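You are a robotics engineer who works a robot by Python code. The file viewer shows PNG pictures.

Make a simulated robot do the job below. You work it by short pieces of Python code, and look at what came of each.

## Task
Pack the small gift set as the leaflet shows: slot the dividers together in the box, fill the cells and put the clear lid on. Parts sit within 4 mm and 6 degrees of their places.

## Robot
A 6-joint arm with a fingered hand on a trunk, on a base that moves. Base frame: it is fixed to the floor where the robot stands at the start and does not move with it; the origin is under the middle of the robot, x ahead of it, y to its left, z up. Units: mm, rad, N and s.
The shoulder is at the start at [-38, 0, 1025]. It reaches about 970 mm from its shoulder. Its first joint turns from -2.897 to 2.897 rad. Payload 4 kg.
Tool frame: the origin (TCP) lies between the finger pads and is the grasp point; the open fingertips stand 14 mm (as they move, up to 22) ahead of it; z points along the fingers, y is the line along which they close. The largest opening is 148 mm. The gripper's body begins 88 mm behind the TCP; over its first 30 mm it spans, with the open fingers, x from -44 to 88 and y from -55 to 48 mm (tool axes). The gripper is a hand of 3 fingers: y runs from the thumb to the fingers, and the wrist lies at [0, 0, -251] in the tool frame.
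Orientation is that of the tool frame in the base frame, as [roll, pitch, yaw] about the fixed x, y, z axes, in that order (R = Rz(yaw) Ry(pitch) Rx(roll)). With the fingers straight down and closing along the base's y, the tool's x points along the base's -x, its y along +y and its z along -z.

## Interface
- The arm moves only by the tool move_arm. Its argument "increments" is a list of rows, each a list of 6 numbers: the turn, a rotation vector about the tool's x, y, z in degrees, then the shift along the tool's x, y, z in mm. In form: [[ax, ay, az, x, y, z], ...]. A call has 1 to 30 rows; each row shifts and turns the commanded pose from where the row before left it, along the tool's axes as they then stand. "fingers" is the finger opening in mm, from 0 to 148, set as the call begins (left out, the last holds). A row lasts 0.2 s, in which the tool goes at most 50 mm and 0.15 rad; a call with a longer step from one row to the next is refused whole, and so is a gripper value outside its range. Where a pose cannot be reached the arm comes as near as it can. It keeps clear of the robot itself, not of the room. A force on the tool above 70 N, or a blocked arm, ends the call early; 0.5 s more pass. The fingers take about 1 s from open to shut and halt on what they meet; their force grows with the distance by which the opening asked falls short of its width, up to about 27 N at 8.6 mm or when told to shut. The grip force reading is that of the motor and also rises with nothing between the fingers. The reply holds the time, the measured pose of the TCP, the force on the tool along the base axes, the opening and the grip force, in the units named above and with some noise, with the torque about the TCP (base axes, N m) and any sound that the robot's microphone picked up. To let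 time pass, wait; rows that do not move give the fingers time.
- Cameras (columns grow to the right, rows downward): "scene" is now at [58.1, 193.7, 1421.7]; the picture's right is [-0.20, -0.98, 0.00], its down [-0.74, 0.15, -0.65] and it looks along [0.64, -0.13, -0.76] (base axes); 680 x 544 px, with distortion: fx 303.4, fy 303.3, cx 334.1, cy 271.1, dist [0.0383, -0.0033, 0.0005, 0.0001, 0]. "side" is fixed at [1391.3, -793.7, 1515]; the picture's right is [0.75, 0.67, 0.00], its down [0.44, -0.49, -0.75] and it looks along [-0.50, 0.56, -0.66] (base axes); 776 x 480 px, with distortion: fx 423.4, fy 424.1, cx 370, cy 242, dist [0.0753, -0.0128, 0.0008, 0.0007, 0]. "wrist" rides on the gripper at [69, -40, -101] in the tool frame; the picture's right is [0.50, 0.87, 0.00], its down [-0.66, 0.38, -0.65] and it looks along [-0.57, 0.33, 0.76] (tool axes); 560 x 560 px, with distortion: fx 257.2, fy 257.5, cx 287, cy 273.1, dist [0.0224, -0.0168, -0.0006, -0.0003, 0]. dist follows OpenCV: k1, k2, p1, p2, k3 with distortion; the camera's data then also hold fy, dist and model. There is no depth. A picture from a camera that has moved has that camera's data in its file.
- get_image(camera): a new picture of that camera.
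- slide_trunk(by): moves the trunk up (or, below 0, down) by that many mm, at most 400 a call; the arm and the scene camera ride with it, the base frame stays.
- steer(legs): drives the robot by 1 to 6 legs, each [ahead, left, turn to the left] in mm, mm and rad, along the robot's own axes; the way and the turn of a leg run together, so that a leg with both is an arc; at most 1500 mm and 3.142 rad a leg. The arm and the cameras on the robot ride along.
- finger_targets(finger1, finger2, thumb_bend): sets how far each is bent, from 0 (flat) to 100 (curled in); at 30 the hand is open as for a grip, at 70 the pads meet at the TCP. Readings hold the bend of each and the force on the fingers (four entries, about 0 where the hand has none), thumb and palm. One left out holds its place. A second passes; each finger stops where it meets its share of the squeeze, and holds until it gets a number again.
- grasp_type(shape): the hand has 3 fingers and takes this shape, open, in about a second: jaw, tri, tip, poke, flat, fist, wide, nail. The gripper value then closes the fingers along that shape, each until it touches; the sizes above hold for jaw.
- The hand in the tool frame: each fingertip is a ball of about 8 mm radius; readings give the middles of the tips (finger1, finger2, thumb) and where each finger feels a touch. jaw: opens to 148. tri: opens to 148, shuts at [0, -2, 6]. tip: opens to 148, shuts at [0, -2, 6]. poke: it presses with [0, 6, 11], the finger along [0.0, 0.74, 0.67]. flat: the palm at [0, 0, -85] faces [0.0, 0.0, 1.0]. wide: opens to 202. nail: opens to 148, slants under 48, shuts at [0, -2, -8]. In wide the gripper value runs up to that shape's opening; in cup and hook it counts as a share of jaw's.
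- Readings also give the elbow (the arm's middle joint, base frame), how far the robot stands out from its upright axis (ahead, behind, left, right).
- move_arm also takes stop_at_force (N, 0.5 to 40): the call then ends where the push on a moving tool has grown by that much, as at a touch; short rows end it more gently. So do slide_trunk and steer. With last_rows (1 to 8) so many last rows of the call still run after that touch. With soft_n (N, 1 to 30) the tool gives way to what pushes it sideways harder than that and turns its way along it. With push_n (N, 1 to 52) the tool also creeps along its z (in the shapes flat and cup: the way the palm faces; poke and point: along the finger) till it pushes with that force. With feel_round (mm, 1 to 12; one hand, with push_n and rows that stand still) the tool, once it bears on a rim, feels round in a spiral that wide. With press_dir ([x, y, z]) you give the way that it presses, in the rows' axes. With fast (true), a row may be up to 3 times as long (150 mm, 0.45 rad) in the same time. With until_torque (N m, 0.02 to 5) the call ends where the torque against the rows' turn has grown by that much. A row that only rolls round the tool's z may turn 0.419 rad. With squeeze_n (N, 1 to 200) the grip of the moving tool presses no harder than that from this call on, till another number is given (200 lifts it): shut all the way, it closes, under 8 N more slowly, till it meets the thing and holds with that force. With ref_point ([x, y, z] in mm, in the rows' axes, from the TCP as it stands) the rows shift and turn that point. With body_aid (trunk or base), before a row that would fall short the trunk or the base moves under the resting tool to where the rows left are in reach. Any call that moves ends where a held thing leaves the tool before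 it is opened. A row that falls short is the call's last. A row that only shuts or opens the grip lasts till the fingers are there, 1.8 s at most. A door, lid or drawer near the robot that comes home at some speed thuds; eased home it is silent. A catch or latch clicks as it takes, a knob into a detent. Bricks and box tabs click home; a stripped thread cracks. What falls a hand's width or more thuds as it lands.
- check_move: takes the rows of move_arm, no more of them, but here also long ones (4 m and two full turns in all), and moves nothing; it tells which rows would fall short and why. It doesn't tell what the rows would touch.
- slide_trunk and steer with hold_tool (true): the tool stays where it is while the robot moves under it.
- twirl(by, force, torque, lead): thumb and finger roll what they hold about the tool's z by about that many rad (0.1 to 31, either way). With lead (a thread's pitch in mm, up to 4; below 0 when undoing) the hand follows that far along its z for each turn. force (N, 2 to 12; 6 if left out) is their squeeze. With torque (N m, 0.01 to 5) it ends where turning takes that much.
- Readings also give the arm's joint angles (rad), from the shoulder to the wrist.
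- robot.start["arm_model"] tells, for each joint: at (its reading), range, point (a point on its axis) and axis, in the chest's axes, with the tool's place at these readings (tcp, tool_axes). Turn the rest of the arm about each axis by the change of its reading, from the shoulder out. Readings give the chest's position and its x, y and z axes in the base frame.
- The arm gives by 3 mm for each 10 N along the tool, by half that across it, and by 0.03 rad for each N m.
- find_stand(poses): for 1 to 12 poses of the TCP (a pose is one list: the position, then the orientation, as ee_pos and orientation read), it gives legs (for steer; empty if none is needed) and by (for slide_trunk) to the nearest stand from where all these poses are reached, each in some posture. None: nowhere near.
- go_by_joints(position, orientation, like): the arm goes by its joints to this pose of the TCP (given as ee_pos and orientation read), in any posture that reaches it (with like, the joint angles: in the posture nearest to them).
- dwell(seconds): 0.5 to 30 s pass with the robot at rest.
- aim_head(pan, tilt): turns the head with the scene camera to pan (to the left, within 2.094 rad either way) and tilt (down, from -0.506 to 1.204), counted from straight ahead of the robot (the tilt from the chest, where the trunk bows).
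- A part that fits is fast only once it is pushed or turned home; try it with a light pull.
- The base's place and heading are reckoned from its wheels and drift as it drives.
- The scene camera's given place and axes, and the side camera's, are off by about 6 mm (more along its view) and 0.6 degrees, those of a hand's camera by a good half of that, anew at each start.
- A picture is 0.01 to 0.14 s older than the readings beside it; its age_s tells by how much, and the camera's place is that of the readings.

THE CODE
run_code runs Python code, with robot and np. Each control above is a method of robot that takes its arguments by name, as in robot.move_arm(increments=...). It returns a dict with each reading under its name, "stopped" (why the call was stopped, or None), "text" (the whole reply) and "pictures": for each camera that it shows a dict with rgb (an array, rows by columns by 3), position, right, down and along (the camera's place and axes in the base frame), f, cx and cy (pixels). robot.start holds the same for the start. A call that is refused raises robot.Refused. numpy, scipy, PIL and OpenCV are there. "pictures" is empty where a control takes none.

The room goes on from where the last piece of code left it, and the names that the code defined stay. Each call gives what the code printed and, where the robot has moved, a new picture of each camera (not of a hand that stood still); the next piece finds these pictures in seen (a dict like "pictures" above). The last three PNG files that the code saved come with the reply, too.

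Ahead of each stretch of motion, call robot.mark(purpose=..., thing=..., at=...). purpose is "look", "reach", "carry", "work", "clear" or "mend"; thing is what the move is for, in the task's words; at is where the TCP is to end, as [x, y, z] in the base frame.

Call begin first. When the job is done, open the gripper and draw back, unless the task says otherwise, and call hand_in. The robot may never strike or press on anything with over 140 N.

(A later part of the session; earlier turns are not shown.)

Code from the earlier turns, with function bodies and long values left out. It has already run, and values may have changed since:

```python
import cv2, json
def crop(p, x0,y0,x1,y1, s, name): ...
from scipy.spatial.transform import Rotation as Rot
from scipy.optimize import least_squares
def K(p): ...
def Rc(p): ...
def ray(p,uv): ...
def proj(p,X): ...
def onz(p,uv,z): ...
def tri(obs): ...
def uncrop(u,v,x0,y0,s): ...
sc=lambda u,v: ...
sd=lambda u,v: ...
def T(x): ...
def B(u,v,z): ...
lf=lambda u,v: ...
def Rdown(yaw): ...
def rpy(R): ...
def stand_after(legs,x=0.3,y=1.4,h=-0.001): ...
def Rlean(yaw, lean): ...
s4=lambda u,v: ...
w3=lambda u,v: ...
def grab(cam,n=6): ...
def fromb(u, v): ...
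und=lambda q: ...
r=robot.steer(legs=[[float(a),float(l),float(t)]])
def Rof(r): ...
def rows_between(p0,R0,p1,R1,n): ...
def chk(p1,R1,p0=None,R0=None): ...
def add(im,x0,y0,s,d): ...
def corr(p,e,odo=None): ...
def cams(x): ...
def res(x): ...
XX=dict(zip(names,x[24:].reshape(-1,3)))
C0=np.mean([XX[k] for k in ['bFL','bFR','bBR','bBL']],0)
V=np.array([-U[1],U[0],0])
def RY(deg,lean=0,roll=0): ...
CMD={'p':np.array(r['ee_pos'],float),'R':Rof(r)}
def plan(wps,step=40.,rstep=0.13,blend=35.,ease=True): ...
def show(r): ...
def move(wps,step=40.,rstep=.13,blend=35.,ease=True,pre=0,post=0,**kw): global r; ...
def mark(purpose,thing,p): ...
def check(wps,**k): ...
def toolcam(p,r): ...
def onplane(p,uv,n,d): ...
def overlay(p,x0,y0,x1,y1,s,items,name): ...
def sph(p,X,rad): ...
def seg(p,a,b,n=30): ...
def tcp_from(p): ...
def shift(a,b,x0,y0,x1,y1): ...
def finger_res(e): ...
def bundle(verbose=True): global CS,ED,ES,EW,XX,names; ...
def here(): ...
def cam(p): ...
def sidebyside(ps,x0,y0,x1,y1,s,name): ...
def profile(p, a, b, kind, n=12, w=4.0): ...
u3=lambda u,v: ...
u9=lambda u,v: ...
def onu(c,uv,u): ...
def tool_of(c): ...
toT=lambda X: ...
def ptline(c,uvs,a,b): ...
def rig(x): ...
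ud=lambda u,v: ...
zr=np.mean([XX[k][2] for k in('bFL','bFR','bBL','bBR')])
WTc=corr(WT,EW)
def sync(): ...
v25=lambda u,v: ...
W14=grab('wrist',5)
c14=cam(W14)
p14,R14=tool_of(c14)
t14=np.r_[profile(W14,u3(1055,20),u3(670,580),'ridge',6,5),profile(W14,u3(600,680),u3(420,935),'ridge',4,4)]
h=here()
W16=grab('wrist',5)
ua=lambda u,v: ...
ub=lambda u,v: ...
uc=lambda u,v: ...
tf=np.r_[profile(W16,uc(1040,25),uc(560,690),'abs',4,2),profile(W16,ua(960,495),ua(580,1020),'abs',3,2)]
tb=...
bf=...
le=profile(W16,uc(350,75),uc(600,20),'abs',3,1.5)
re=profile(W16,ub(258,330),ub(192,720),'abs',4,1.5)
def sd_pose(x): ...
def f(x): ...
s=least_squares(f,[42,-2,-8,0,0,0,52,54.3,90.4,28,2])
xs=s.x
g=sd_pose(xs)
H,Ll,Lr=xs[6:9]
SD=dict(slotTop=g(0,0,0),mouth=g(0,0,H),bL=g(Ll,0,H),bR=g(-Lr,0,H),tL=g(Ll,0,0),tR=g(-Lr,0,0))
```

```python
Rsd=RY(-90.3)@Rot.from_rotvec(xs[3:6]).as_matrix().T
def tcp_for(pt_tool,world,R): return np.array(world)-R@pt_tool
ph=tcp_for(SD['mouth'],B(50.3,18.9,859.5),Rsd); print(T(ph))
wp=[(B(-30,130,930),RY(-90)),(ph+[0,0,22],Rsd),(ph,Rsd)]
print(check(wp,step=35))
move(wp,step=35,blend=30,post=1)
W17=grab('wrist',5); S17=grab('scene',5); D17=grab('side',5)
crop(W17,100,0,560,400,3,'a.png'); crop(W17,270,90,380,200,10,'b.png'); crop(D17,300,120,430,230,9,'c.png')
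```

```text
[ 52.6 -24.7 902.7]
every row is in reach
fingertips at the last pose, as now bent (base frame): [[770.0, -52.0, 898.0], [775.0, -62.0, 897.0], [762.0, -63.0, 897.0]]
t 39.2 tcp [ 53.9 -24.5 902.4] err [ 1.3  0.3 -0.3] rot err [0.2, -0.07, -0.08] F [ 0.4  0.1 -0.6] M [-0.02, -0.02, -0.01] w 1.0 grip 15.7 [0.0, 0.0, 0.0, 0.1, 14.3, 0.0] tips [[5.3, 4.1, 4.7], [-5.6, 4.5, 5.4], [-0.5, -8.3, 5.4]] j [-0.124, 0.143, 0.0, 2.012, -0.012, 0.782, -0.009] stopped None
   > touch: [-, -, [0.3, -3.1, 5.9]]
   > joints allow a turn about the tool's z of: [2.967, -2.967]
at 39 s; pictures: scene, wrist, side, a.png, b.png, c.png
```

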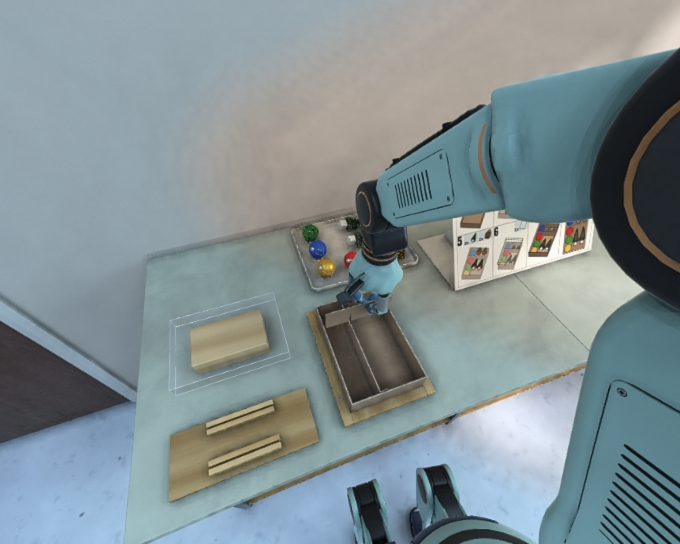

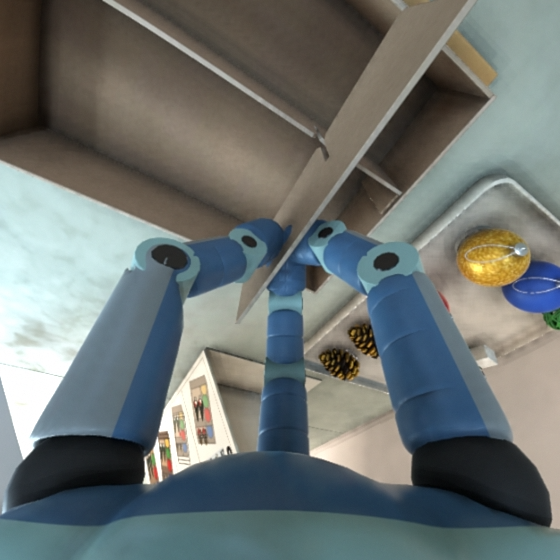

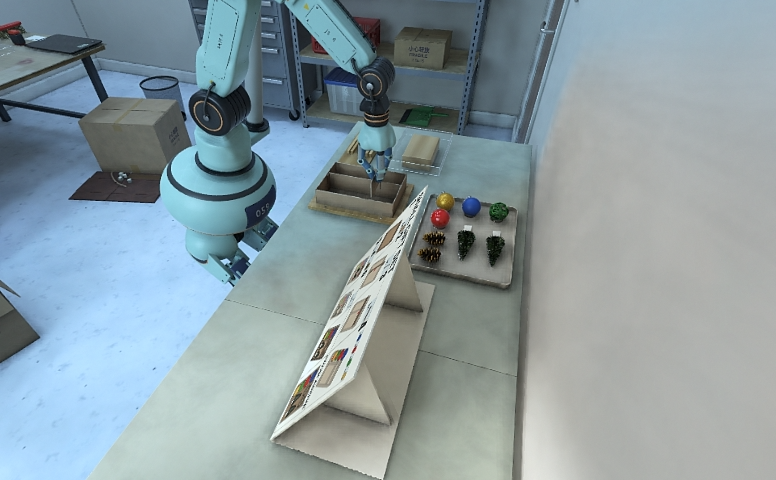

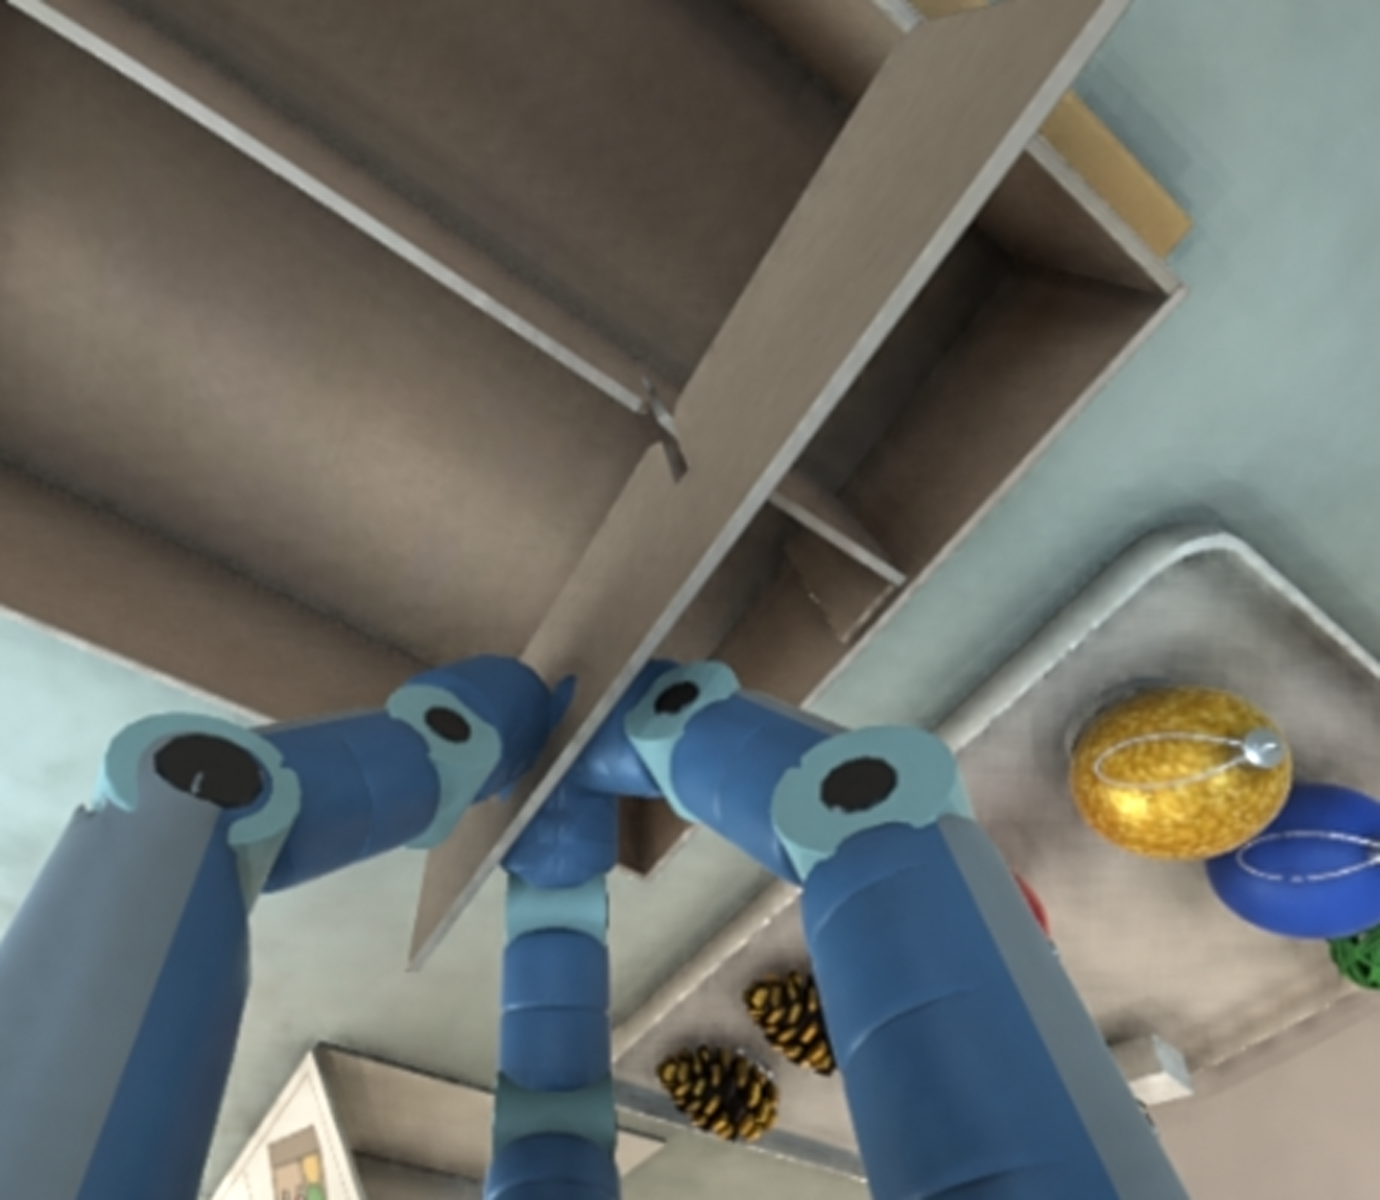

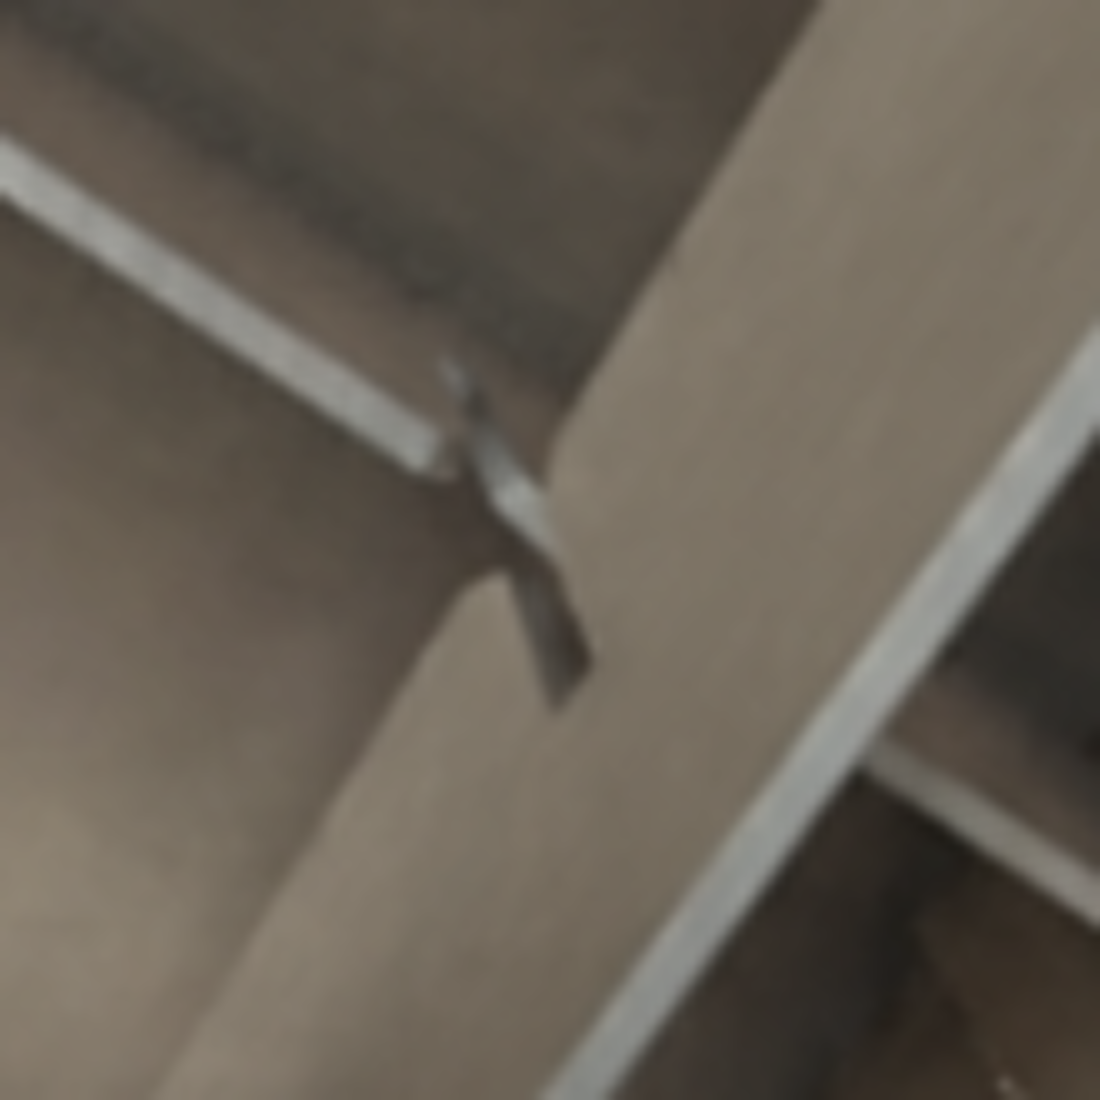

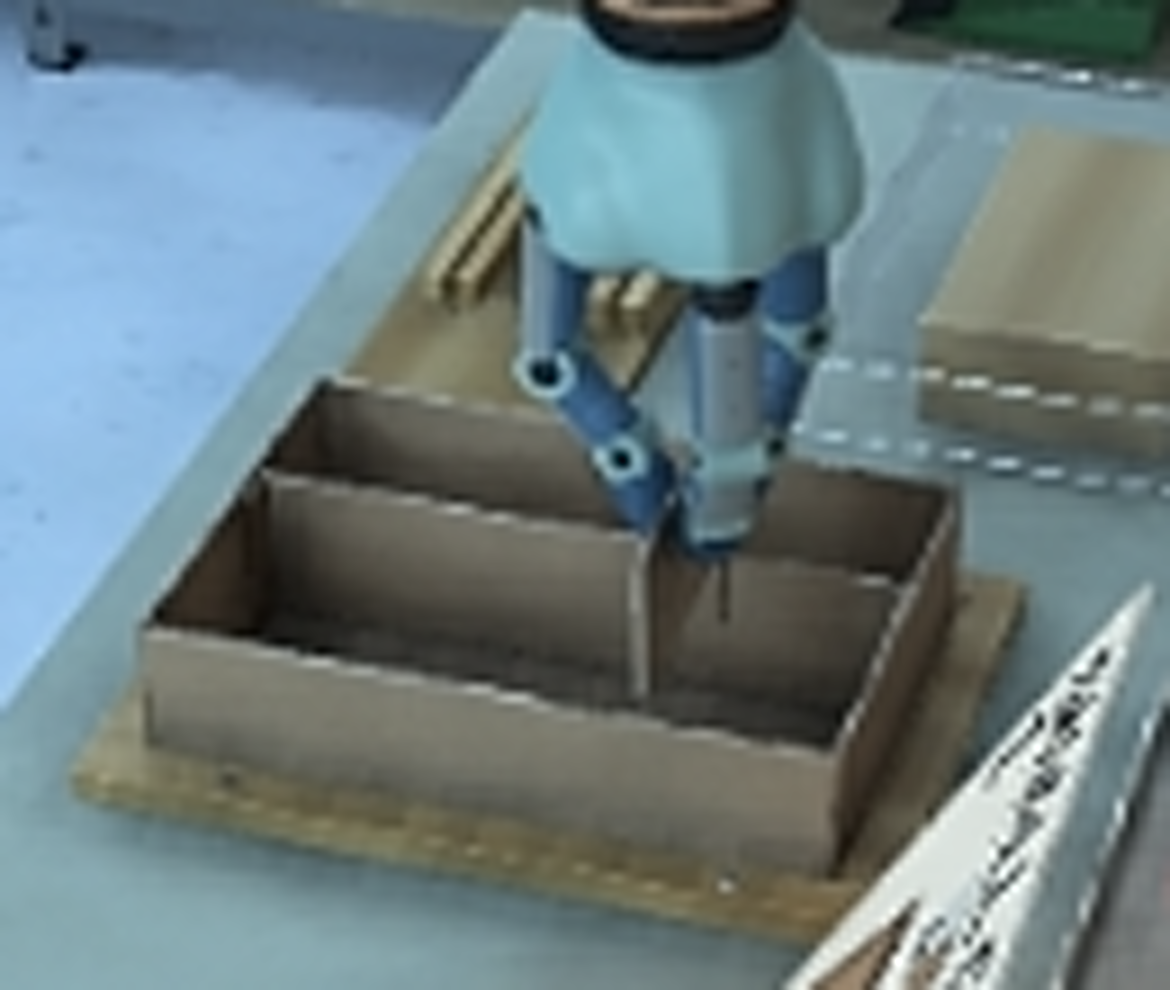

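```python
c17=cam(W17); p17,R17=tool_of(c17); print('tcp',T(p17),{k:T(p17+R17@v).round(1).tolist() for k,v in SD.items()})
ua=lambda u,v:uncrop(u,v,270,90,10)
print('long top',np.array([T(onz(c17,q,853))[:2] for q in np.r_[profile(W17,u3(40,18),u3(620,395),'ridge',5,5),profile(W17,u3(795,510),u3(885,568),'ridge',2,3)]]).T)
print('slot lips',T(onz(c17,ua(423,456),853)),T(onz(c17,ua(512,500),853)),'slot floor',T(onplane(c17,ua(452,372),V,C0@V+19)))
print('left wall',np.array([T(onz(c17,q,zr))[:2] for q in np.r_[profile(W17,u3(885,-2+8),u3(900,18),'ridge',1,3),profile(W17,u3(1050,155),u3(1160,275),'ridge',3,4)]]).T)
print('right wall',np.array([T(onz(c17,q,zr))[:2] for q in profile(W17,u3(20,617),u3(240,712),'ridge',3,3)]).T)
print('back wall',np.array([T(onz(c17,q,zr))[:2] for q in profile(W17,u3(1160,310),u3(820,692),'ridge',4,3)]).T, 'div end',T(onz(c17,u3(903,580),853)))
```

```text
tcp [ 52.4 -24.6 902.5] {'slotTop': [50.1, 19.0, 911.3], 'mouth': [50.1, 19.3, 859.6], 'bL': [50.5, 73.3, 860.0], 'bR': [49.5, -71.5, 858.9], 'tL': [50.5, 72.9, 911.7], 'tR': [49.5, -71.9, 910.7]}
long top [[-48.3 -29.2  -8.3  15.2  42.3  81.3 104.6]
 [ 19.   18.9  18.9  18.8  18.8  18.6  18.6]]
slot lips [ 45.7  18.4 853. ] [ 50.9  19.  853. ] slot floor [ 50.8  19.  823.9]
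left wall [[ 47.3  78.9  92.1 106.3]
 [ 74.8  75.5  75.3  74.8]]
right wall [[-40.1 -19.4   3.3]
 [-74.  -74.2 -74.2]]
back wall [[111.2 111.  111.  110.7]
 [ 72.1  50.3  24.2  -8.1]] div end [109.5  18.8 853. ]
at 39 s; pictures: none, as the robot has not moved
```

```python
h=here()
move([(B(h[0]+0.3,h[1]-0.5,897),Rsd),(B(h[0]+0.3,h[1]-0.5,862),Rsd)],step=4,ease=False,stop_at_force=4)
W18=grab('wrist',4); c18=cam(W18); p18,R18=tool_of(c18); print('tcp',T(p18),{k:T(p18+R18@v).round(1).tolist() for k,v in SD.items()})
crop(W18,100,0,560,400,3,'a.png')
```

```text
t 41.8 tcp [ 51.6 -24.4 863.4] err [-1.4  0.9  1.4] rot err [0.2, -0.07, -0.03] F [ 0.5 -0.3 -0.9] M [-0.02, -0.01, 0.02] w 1.0 grip 14.7 [0.0, 0.0, 0.0, 0.0, 14.3, 0.0] tips [[5.3, 4.1, 4.7], [-5.6, 4.5, 5.4], [-0.5, -8.3, 5.4]] j [-0.124, 0.211, 0.0, 2.053, -0.016, 0.672, -0.005] stopped None
   > touch: [-, -, [-0.1, -3.4, 6.2]]
   > joints allow a turn about the tool's z of: [2.967, -2.967]
tcp [ 50.1 -23.9 861.1] {'slotTop': [47.9, 19.7, 870.0], 'mouth': [47.9, 20.0, 818.2], 'bL': [48.3, 74.0, 818.6], 'bR': [47.2, -70.9, 817.6], 'tL': [48.3, 73.7, 870.3], 'tR': [47.2, -71.2, 869.4]}
at 42 s; pictures: scene, wrist, side, a.png
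```

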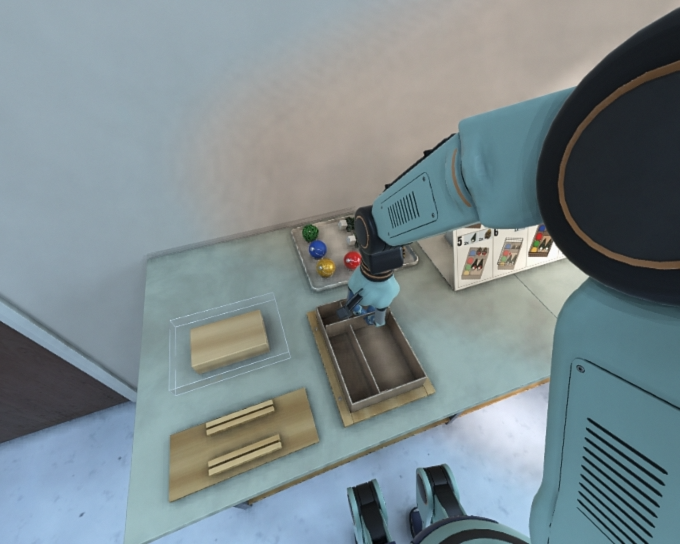

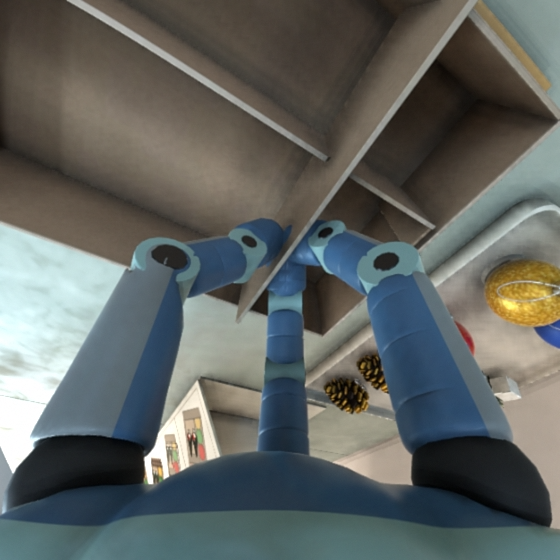

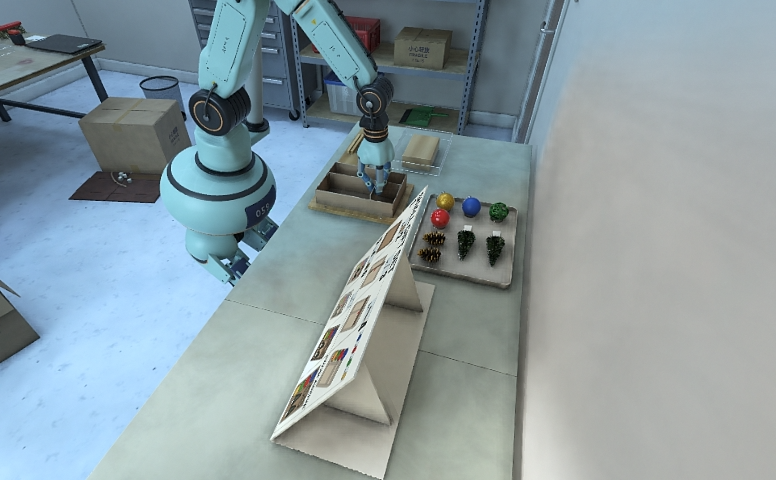

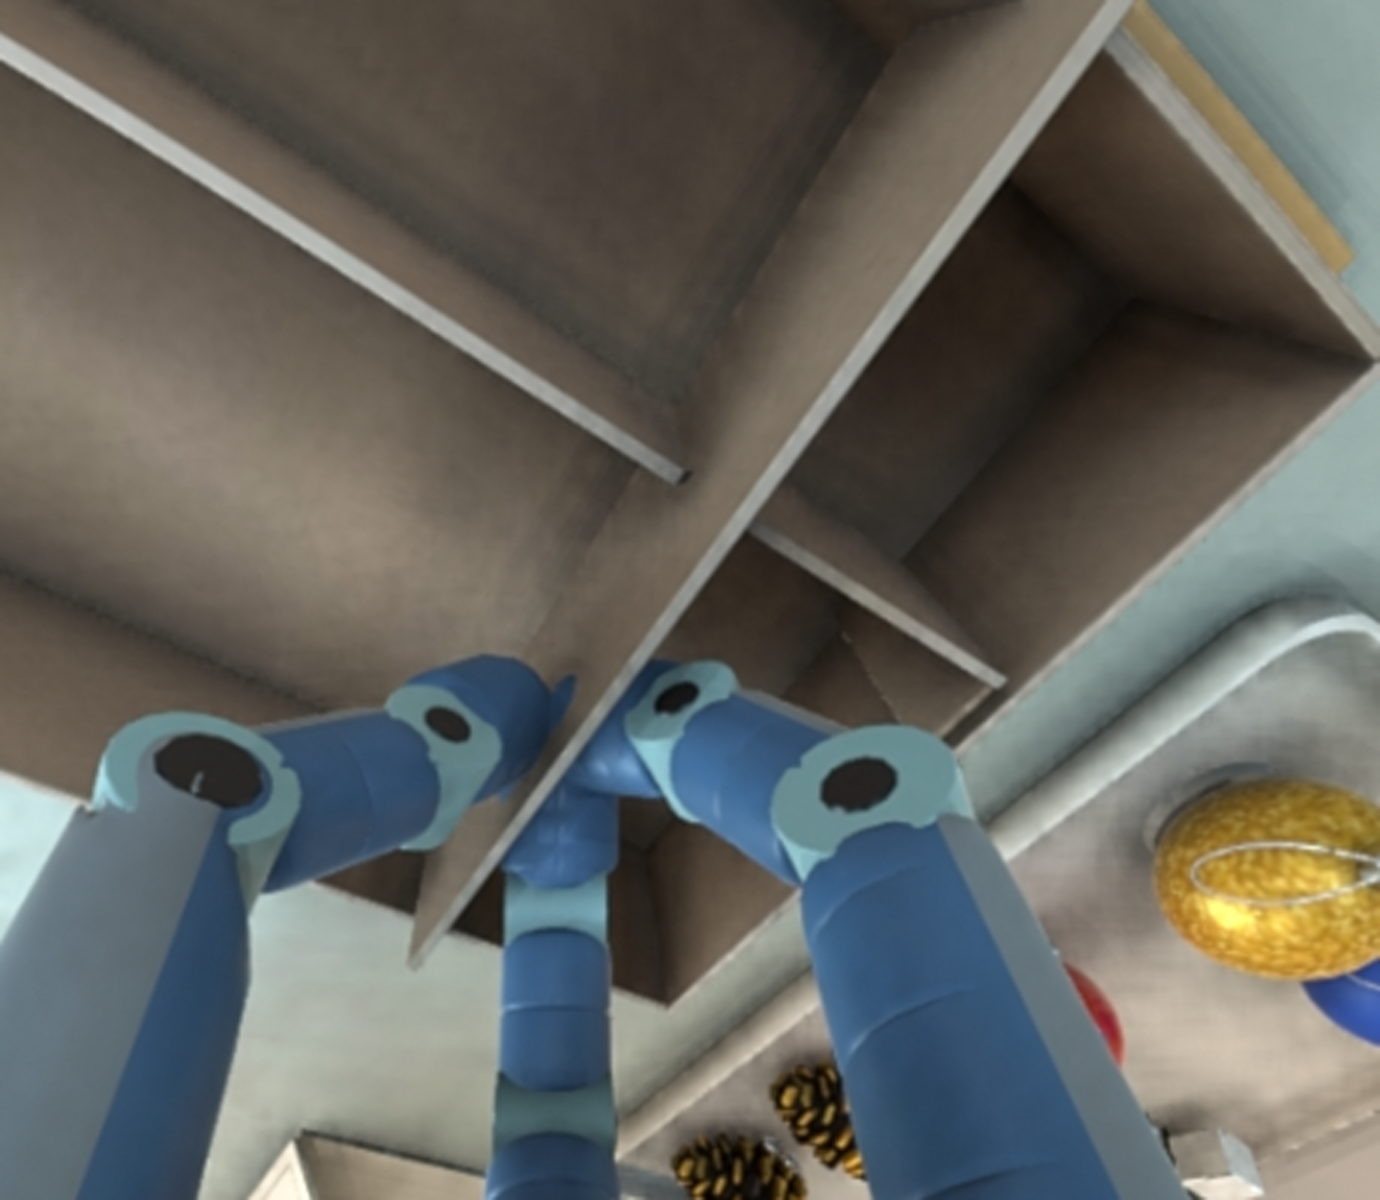

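```python
print('back wall',np.array([T(onz(c18,q,zr))[:2] for q in profile(W18,u3(1350,387),u3(980,730),'ridge',4,3)]).T, 'div end',T(onz(c18,u3(1003,684),853)))
print('left wall',np.array([T(onz(c18,q,zr))[:2] for q in profile(W18,u3(1130,55),u3(1360,330),'ridge',3,5)]).T)
print('long top',np.array([T(onz(c18,q,853))[:2] for q in profile(W18,u3(40,68),u3(660,463),'ridge',4,6)]).T)
h=here()
move([(B(h[0]+0.7,h[1]-0.2,838),Rsd)],step=2.5,ease=False,stop_at_force=8)
W19=grab('wrist',4); c19=cam(W19); p19,R19=tool_of(c19); print('tcp',T(p19),{k:T(p19+R19@v).round(1).tolist() for k,v in SD.items()})
crop(W19,100,0,560,400,3,'a.png')
```

```text
back wall [[110.  109.9 110.1 109.8]
 [ 70.8  54.7  36.   13.3]] div end [107.6  20.6 853. ]
left wall [[ 59.   79.3 104. ]
 [ 75.3  74.9  74.8]]
long top [[-32.4 -12.   11.9  41.1]
 [ 21.1  21.   20.9  20.8]]
t 44.4 tcp [ 52.4 -24.1 845.3] err [-1.3  1.4  7.3] rot err [0.2, -0.07, -0.03] F [-0.5  0.3  1.2] M [-0.01, 0.03, -0.02] w 1.4 grip 15.2 [0.0, 0.0, 0.1, 0.1, 15.9, 0.0] tips [[5.9, 3.9, 5.0], [-5.6, 4.5, 5.4], [-0.1, -8.3, 5.2]] j [-0.122, 0.246, 0.0, 2.059, -0.017, 0.628, -0.005] stopped stopped in row 10: the force on the tool changed by as much as was asked; the commanded pose now lies on the row's line, as far along as the tool got
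   > touch: [-, -, [-0.6, -2.2, 5.5]]
   > joints allow a turn about the tool's z of: [2.967, -2.967]
   > stopped in row 10: the force on the tool changed by as much as was asked; the commanded pose now lies on the row's line, as far along as the tool got
tcp [ 52.1 -24.1 845.6] {'slotTop': [49.8, 19.5, 854.5], 'mouth': [49.9, 19.8, 802.7], 'bL': [50.3, 73.8, 803.0], 'bR': [49.2, -71.1, 802.1], 'tL': [50.2, 73.4, 854.8], 'tR': [49.1, -71.4, 853.9]}
at 44 s; pictures: scene, wrist, side, a.png
```

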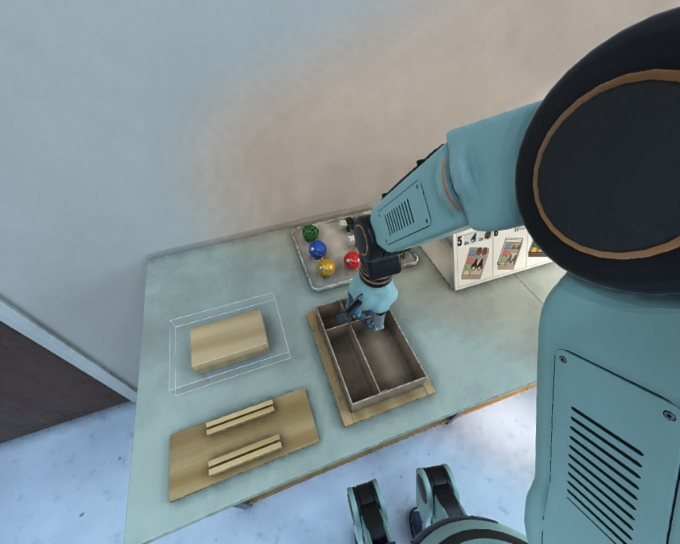

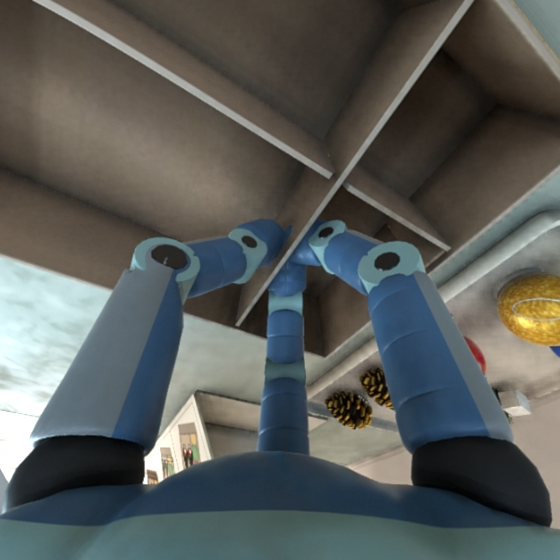

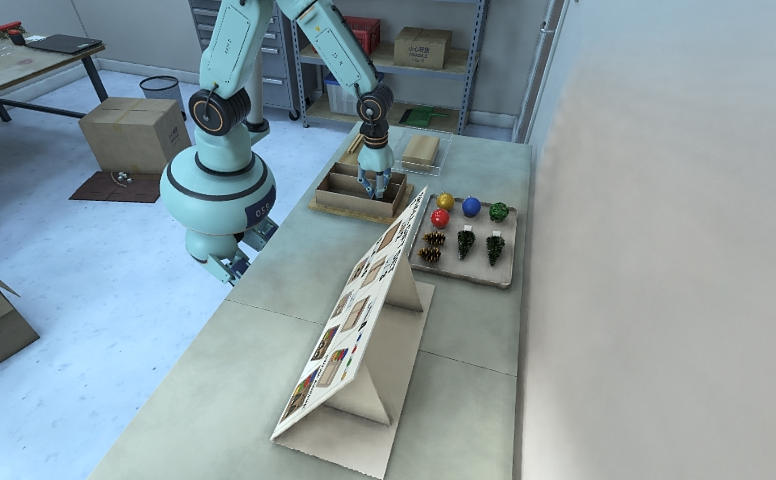

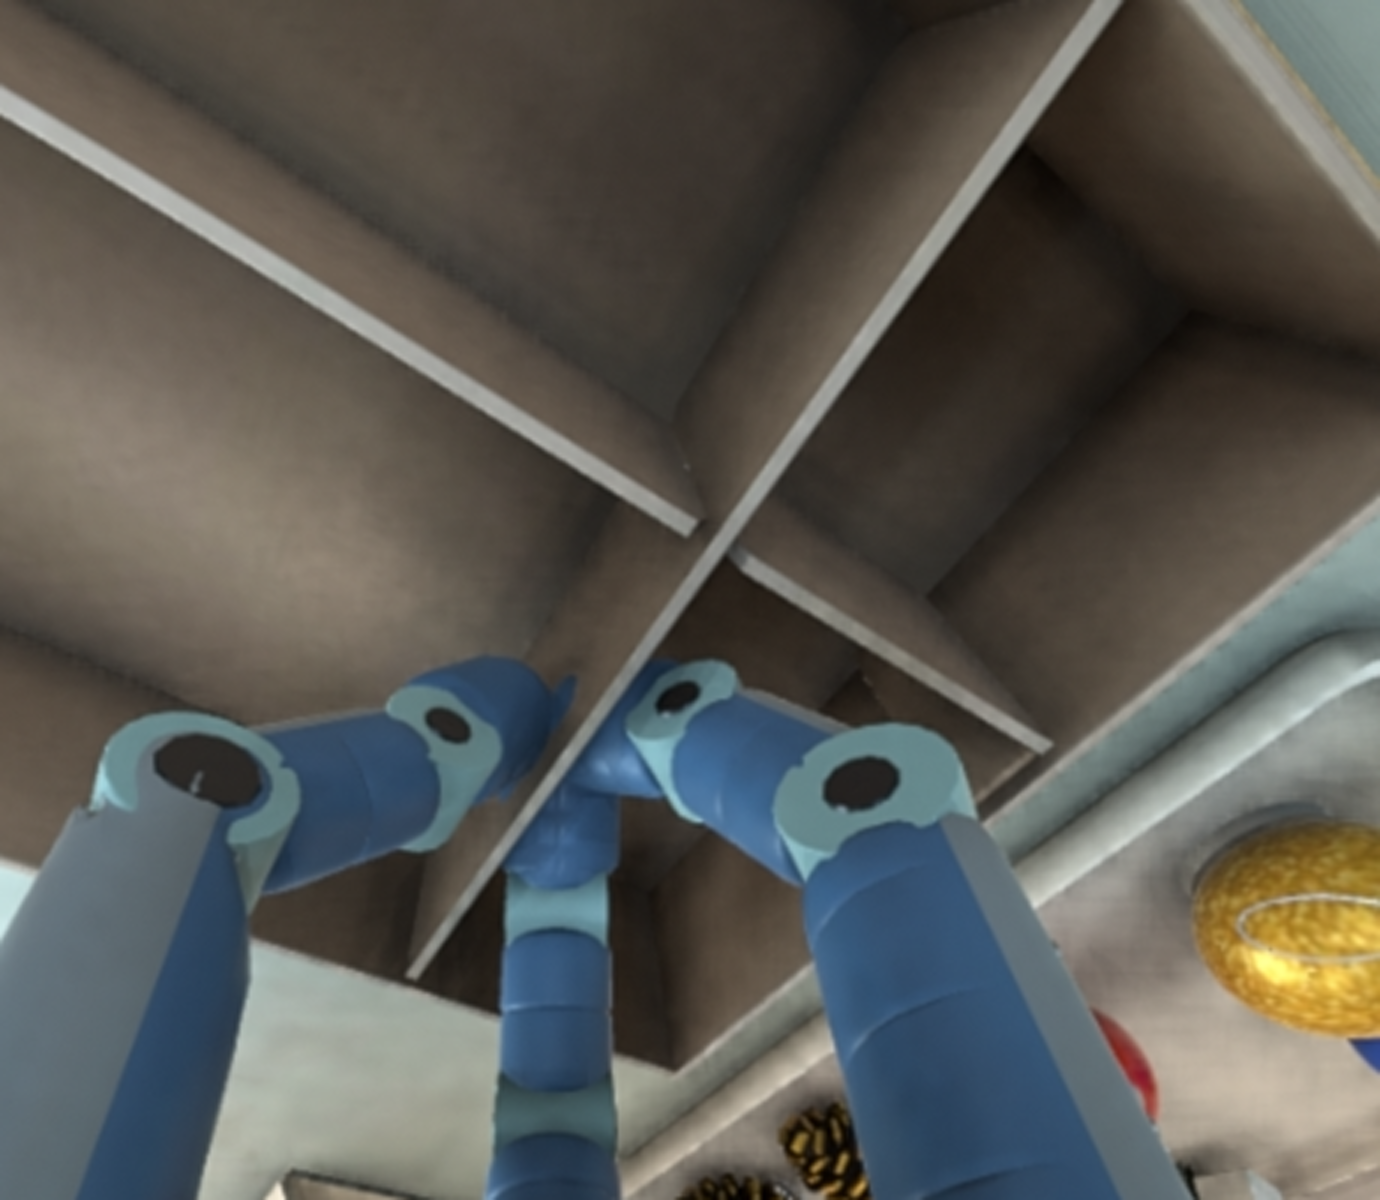

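```python
def sync():
    p,R=tool_of(cam(robot.get_image(camera='wrist')['pictures']['wrist'])); CMD['p'],CMD['R']=(p+np.array(r['ee_pos']))/2,R
sync(); h=here(); Rh=CMD['R']
mark('clear','short divider',B(h[0],h[1],885))
move([],pre=2,fingers=14)
move([(B(h[0],h[1],880),Rh)],step=25,ease=False)
mark('reach','blue ball',B(306,12,842))
wp=[(B(h[0]+20,h[1]+5,915),RY(-78)),(B(292,12,905),RY(0,4))]
print(check(wp))
move(wp,fingers=66,post=1)
W20=grab('wrist',5); S20=grab('scene',5); crop(W20,0,0,560,460,2.5,'a.png'); crop(S20,300,280,450,430,7,'b.png')
```

```text
t 45.6 tcp [ 52.4 -24.1 844.8] err [ 0.1  0.  -0.7] rot err [-0.14, 0.03, 0.12] F [-0.3  0.1  0. ] M [-0.03, -0.02, -0.03] w 14.6 grip 0.1 [0.0, 0.0, 0.1, 0.0, 0.0, 0.0] tips [[13.0, 7.5, 5.9], [-12.2, 8.4, 5.7], [-0.2, -15.2, 6.7]] j [-0.122, 0.248, 0.0, 2.061, -0.017, 0.628, -0.005] stopped None
   > mean force: [0.16, -0.03, 1.0]
   > joints allow a turn about the tool's z of: [2.967, -2.967]
t 46.5 tcp [ 53.8 -24.4 878.4] err [ 1.5 -0.3 -1.6] rot err [-0.14, -0.08, 0.12] F [ 0.5 -0.3  0. ] M [0.02, -0.02, 0.02] w 14.7 grip 0.0 [0.0, 0.0, 0.0, 0.0, 0.1, 0.1] tips [[13.0, 7.5, 5.9], [-13.0, 8.5, 5.8], [-0.2, -15.2, 6.7]] j [-0.126, 0.182, 0.0, 2.037, -0.016, 0.716, -0.003] stopped None
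   > joints allow a turn about the tool's z of: [2.967, -2.967]
every row is in reach
fingertips at the last pose, as now bent (base frame): [[957.0, 76.0, 898.0], [980.0, 87.0, 900.0], [978.0, 61.0, 899.0]]
t 49.8 tcp [292.8  12.2 904.5] err [ 0.8  0.2 -0.5] rot err [-0.38, -0.13, 0.19] F [0.  0.1 0.3] M [-0.01, 0.0, 0.01] w 65.9 grip 0.0 [0.0, 0.1, 0.1, 0.1, 0.1, 0.1] tips [[35.5, 20.3, 5.8], [-36.3, 19.6, 5.8], [0.0, -40.8, 6.8]] j [-0.197, 0.719, 0.0, 0.986, -0.049, 1.182, -1.501] stopped None
   > joints allow a turn about the tool's z of: [4.363, -1.396]
at 50 s; pictures: scene, wrist, side, a.png, b.png
```

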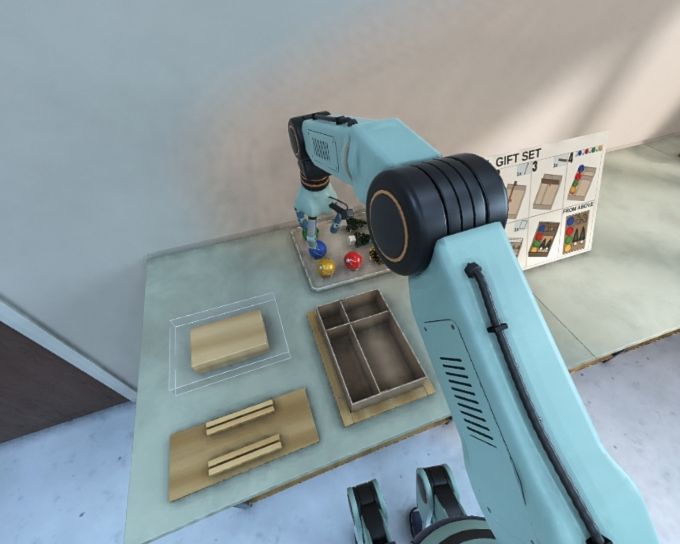

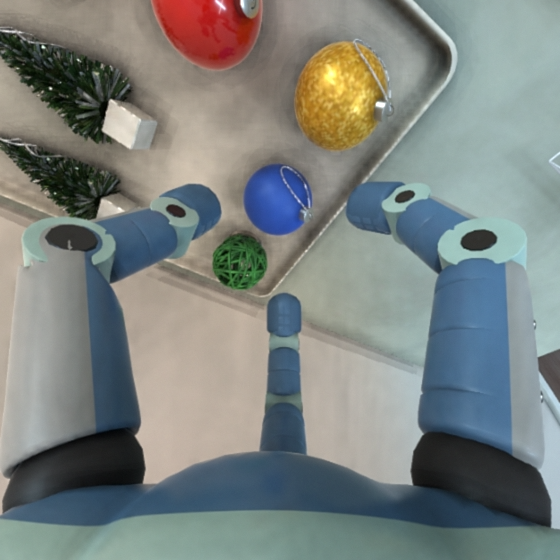

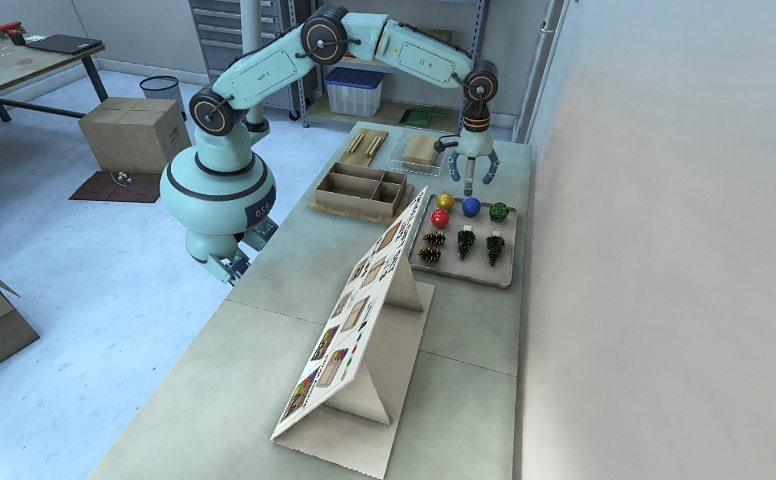

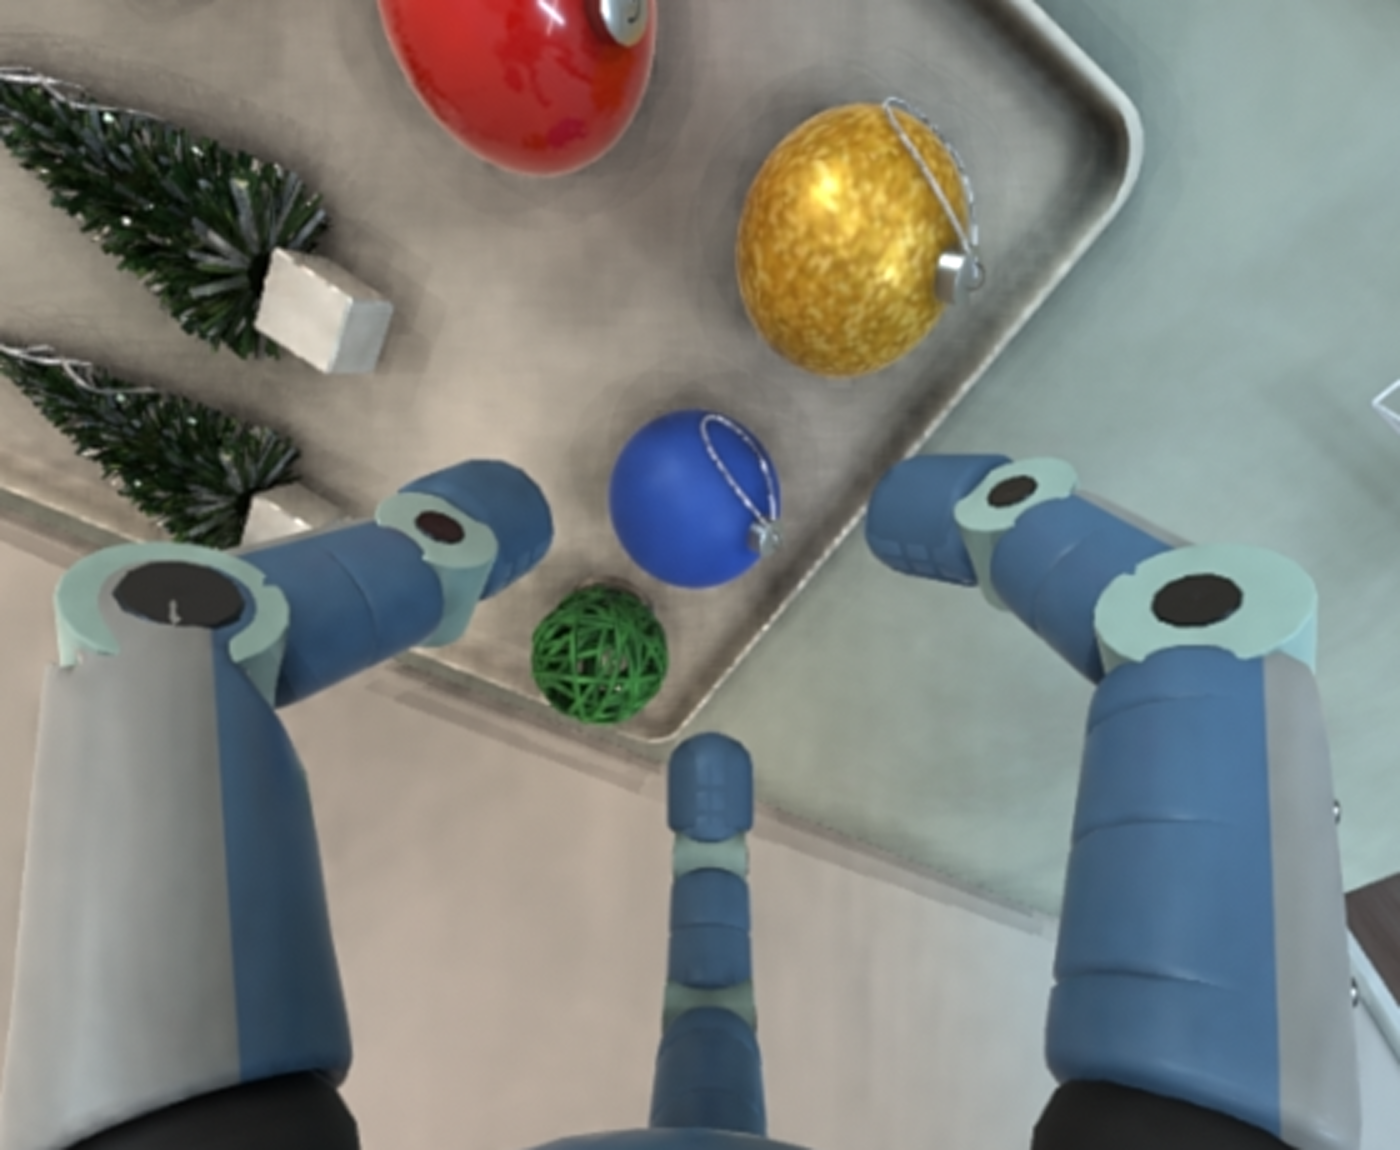

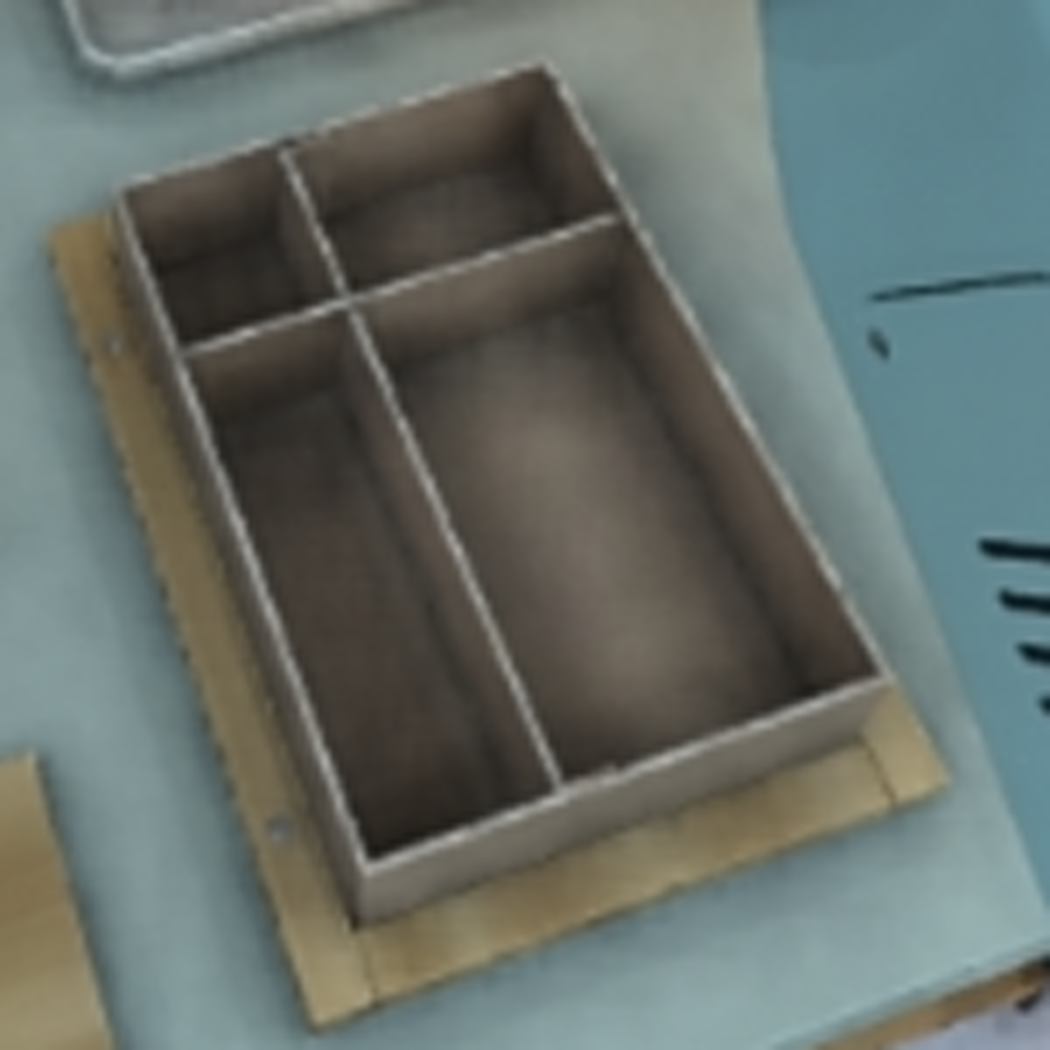

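```python
cS=cam(S20); u7=lambda u,v:uncrop(u,v,300,280,7)
def line(p,c,a,b,z,n=5,w=1.8): return np.array([T(onz(c,q,z))[:2] for q in profile(p,a,b,'ridge',n,w)]).T
for nm,a,b,z in [('long',(300,185),(548,765),853),('short',(215,345),(590,224),853),('left',(130,220),(352,830),854.8),('right',(560,95),(872,655),854.8),('front',(400,852),(850,690),854.8),('back',(150,182),(515,73),854.8)]:
    print(nm,line(S20,cS,u7(*a),u7(*b),z).tolist() if 0 else np.round(line(S20,cS,u7(*a),u7(*b),z),1).tolist())
def ballfit(p,c,X,rad=24,w=5.,it=3):
    # silhouette points of a ball by colour gradient, then a cone fit; gives direction and half angle
    im=cv2.GaussianBlur(p['rgb'].astype(np.float32),(0,0),.6); X=np.array(X,float); o=c['position']; L=np.linalg.norm(X-o); d=(X-o)/L; al=np.arcsin(rad/L)
    for k in range(it):
        pts=sph(c,o+d*L,L*np.sin(al)); ctr=proj(c,o+d*L)[0]; Q=[]
        for q in pts[:-1]:
            n=(q-ctr)/np.linalg.norm(q-ctr); ts=np.arange(-w,w+.01,.2); P=(q+ts[:,None]*n).astype(np.float32)
            if P.min()<1 or P[:,0].max()>im.shape[1]-2 or P[:,1].max()>im.shape[0]-2: continue
            v=cv2.remap(im,P[None,:,0],P[None,:,1],cv2.INTER_CUBIC)[0]; v=np.c_[v[:,0]-v[:,1],v[:,2]-v[:,1],v.mean(1)*.4]
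            Q.append(P[np.argmax(np.linalg.norm(np.gradient(v,axis=0),axis=1))])
        D_=np.array([ray(c,q.astype(float))[1] for q in Q])
        def f(x): dd=x[:3]/np.linalg.norm(x[:3]); return np.r_[(np.arccos(np.clip(D_@dd,-1,1))-x[3])*c['f'],np.linalg.norm(x[:3])-1]
        s=least_squares(f,np.r_[d,al],loss='cauchy',f_scale=.4); d=s.x[:3]/np.linalg.norm(s.x[:3]); al=s.x[3]; w=max(w*.6,2)
    return o,d,al,float(np.median(abs(s.fun)))
c20=cam(W20)
for nm in('blue','gold','green','red'):
    o,d,al,e=ballfit(W20,c20,XX[nm],w=7); L=(XX[nm][2]-o[2])/d[2]; print(nm,'at bundle z',T(o+d*L),'radius',round(L*np.sin(al),2),'res',round(e,2),'| r=24:',T(o+d*24/np.sin(al)))
o,d,al,e=ballfit(W17,c17,XX['gold'],w=6); L=(XX['gold'][2]-o[2])/d[2]; print('gold W17',T(o+d*L),L*np.sin(al),e)
print('wall foot',[T(onz(c20,v25(*q),801)) for q in [(420,683),(640,768),(1000,900)]])
```

```text
long [[95.5, 40.1, -9.8, -54.9, -96.0], [19.8, 20.4, 20.5, 20.7, 21.0]]
short [[50.8, 50.8, 50.7, 50.9, 51.4], [63.5, 33.2, 2.4, -29.2, -61.4]]
left [[100.0, 43.4, -7.3, -53.2, -94.7], [75.9, 76.1, 76.3, 76.4, 76.4]]
right [[99.4, 42.0, -9.5, -56.2, -98.6], [-75.0, -74.1, -74.1, -73.8, -73.8]]
front [[-104.7, -104.9, -105.3, -105.3, -105.4], [66.6, 35.6, 3.8, -28.8, -62.2]]
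back [[113.8, 113.8, 113.4, 113.6, 113.7], [64.1, 33.2, 1.8, -30.4, -63.2]]
blue at bundle z [308.   12.9 829.8] radius 24.26 res 0.2 | r=24: [307.1  12.5 831.6]
gold at bundle z [238.5  13.1 830.3] radius 24.08 res 0.2 | r=24: [238.5  13.  830.8]
green at bundle z [378.5  12.9 829.3] radius 23.96 res 0.37 | r=24: [378.8  13.  829. ]
red at bundle z [238.4 -60.6 830.7] radius 23.67 res 0.2 | r=24: [238.6 -61.2 828.4]
gold W17 [234.1  12.3 830.3] 24.039495843587453 0.23878611970334673
wall foot [array([462. , -42.5, 801. ]), array([464. ,  64.6, 801. ]), array([461.2, 307.1, 801. ])]
at 50 s; pictures: none, as the robot has not moved
```

```python
move([(B(307.3,12.7,875),RY(0)),(B(307.3,12.7,843.5),RY(0))],step=25,blend=15,post=1)
Wb=grab('wrist',3); cb=cam(Wb); pb,Rb=tool_of(cb)
o,d,al,e=ballfit(Wb,cb,B(307.3,12.7,830.5),w=8); X_=o+d*24/np.sin(al); print(T(X_),'in tool',(X_-pb)@Rb,e)
```

```text
t 50.9 tcp [306.7  13.2 843.4] err [-0.6  0.5 -0.1] rot err [-0.26, -0.17, 0.22] F [-0.6  1.1 -1.2] M [-0.02, -0.0, 0.0] w 65.9 grip 0.0 [0.0, 0.0, 0.0, 0.1, 0.1, 0.0] tips [[35.5, 20.3, 5.8], [-36.3, 19.6, 5.8], [0.0, -40.8, 6.8]] j [-0.192, 0.901, 0.0, 0.801, -0.044, 1.251, -1.508] stopped None
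   > joints allow a turn about the tool's z of: [4.363, -1.396]
[305.5  12.1 830.1] in tool [ 0.8 -1.5 13.4] 0.25303822535548126
at 51 s; pictures: scene, wrist, side
```

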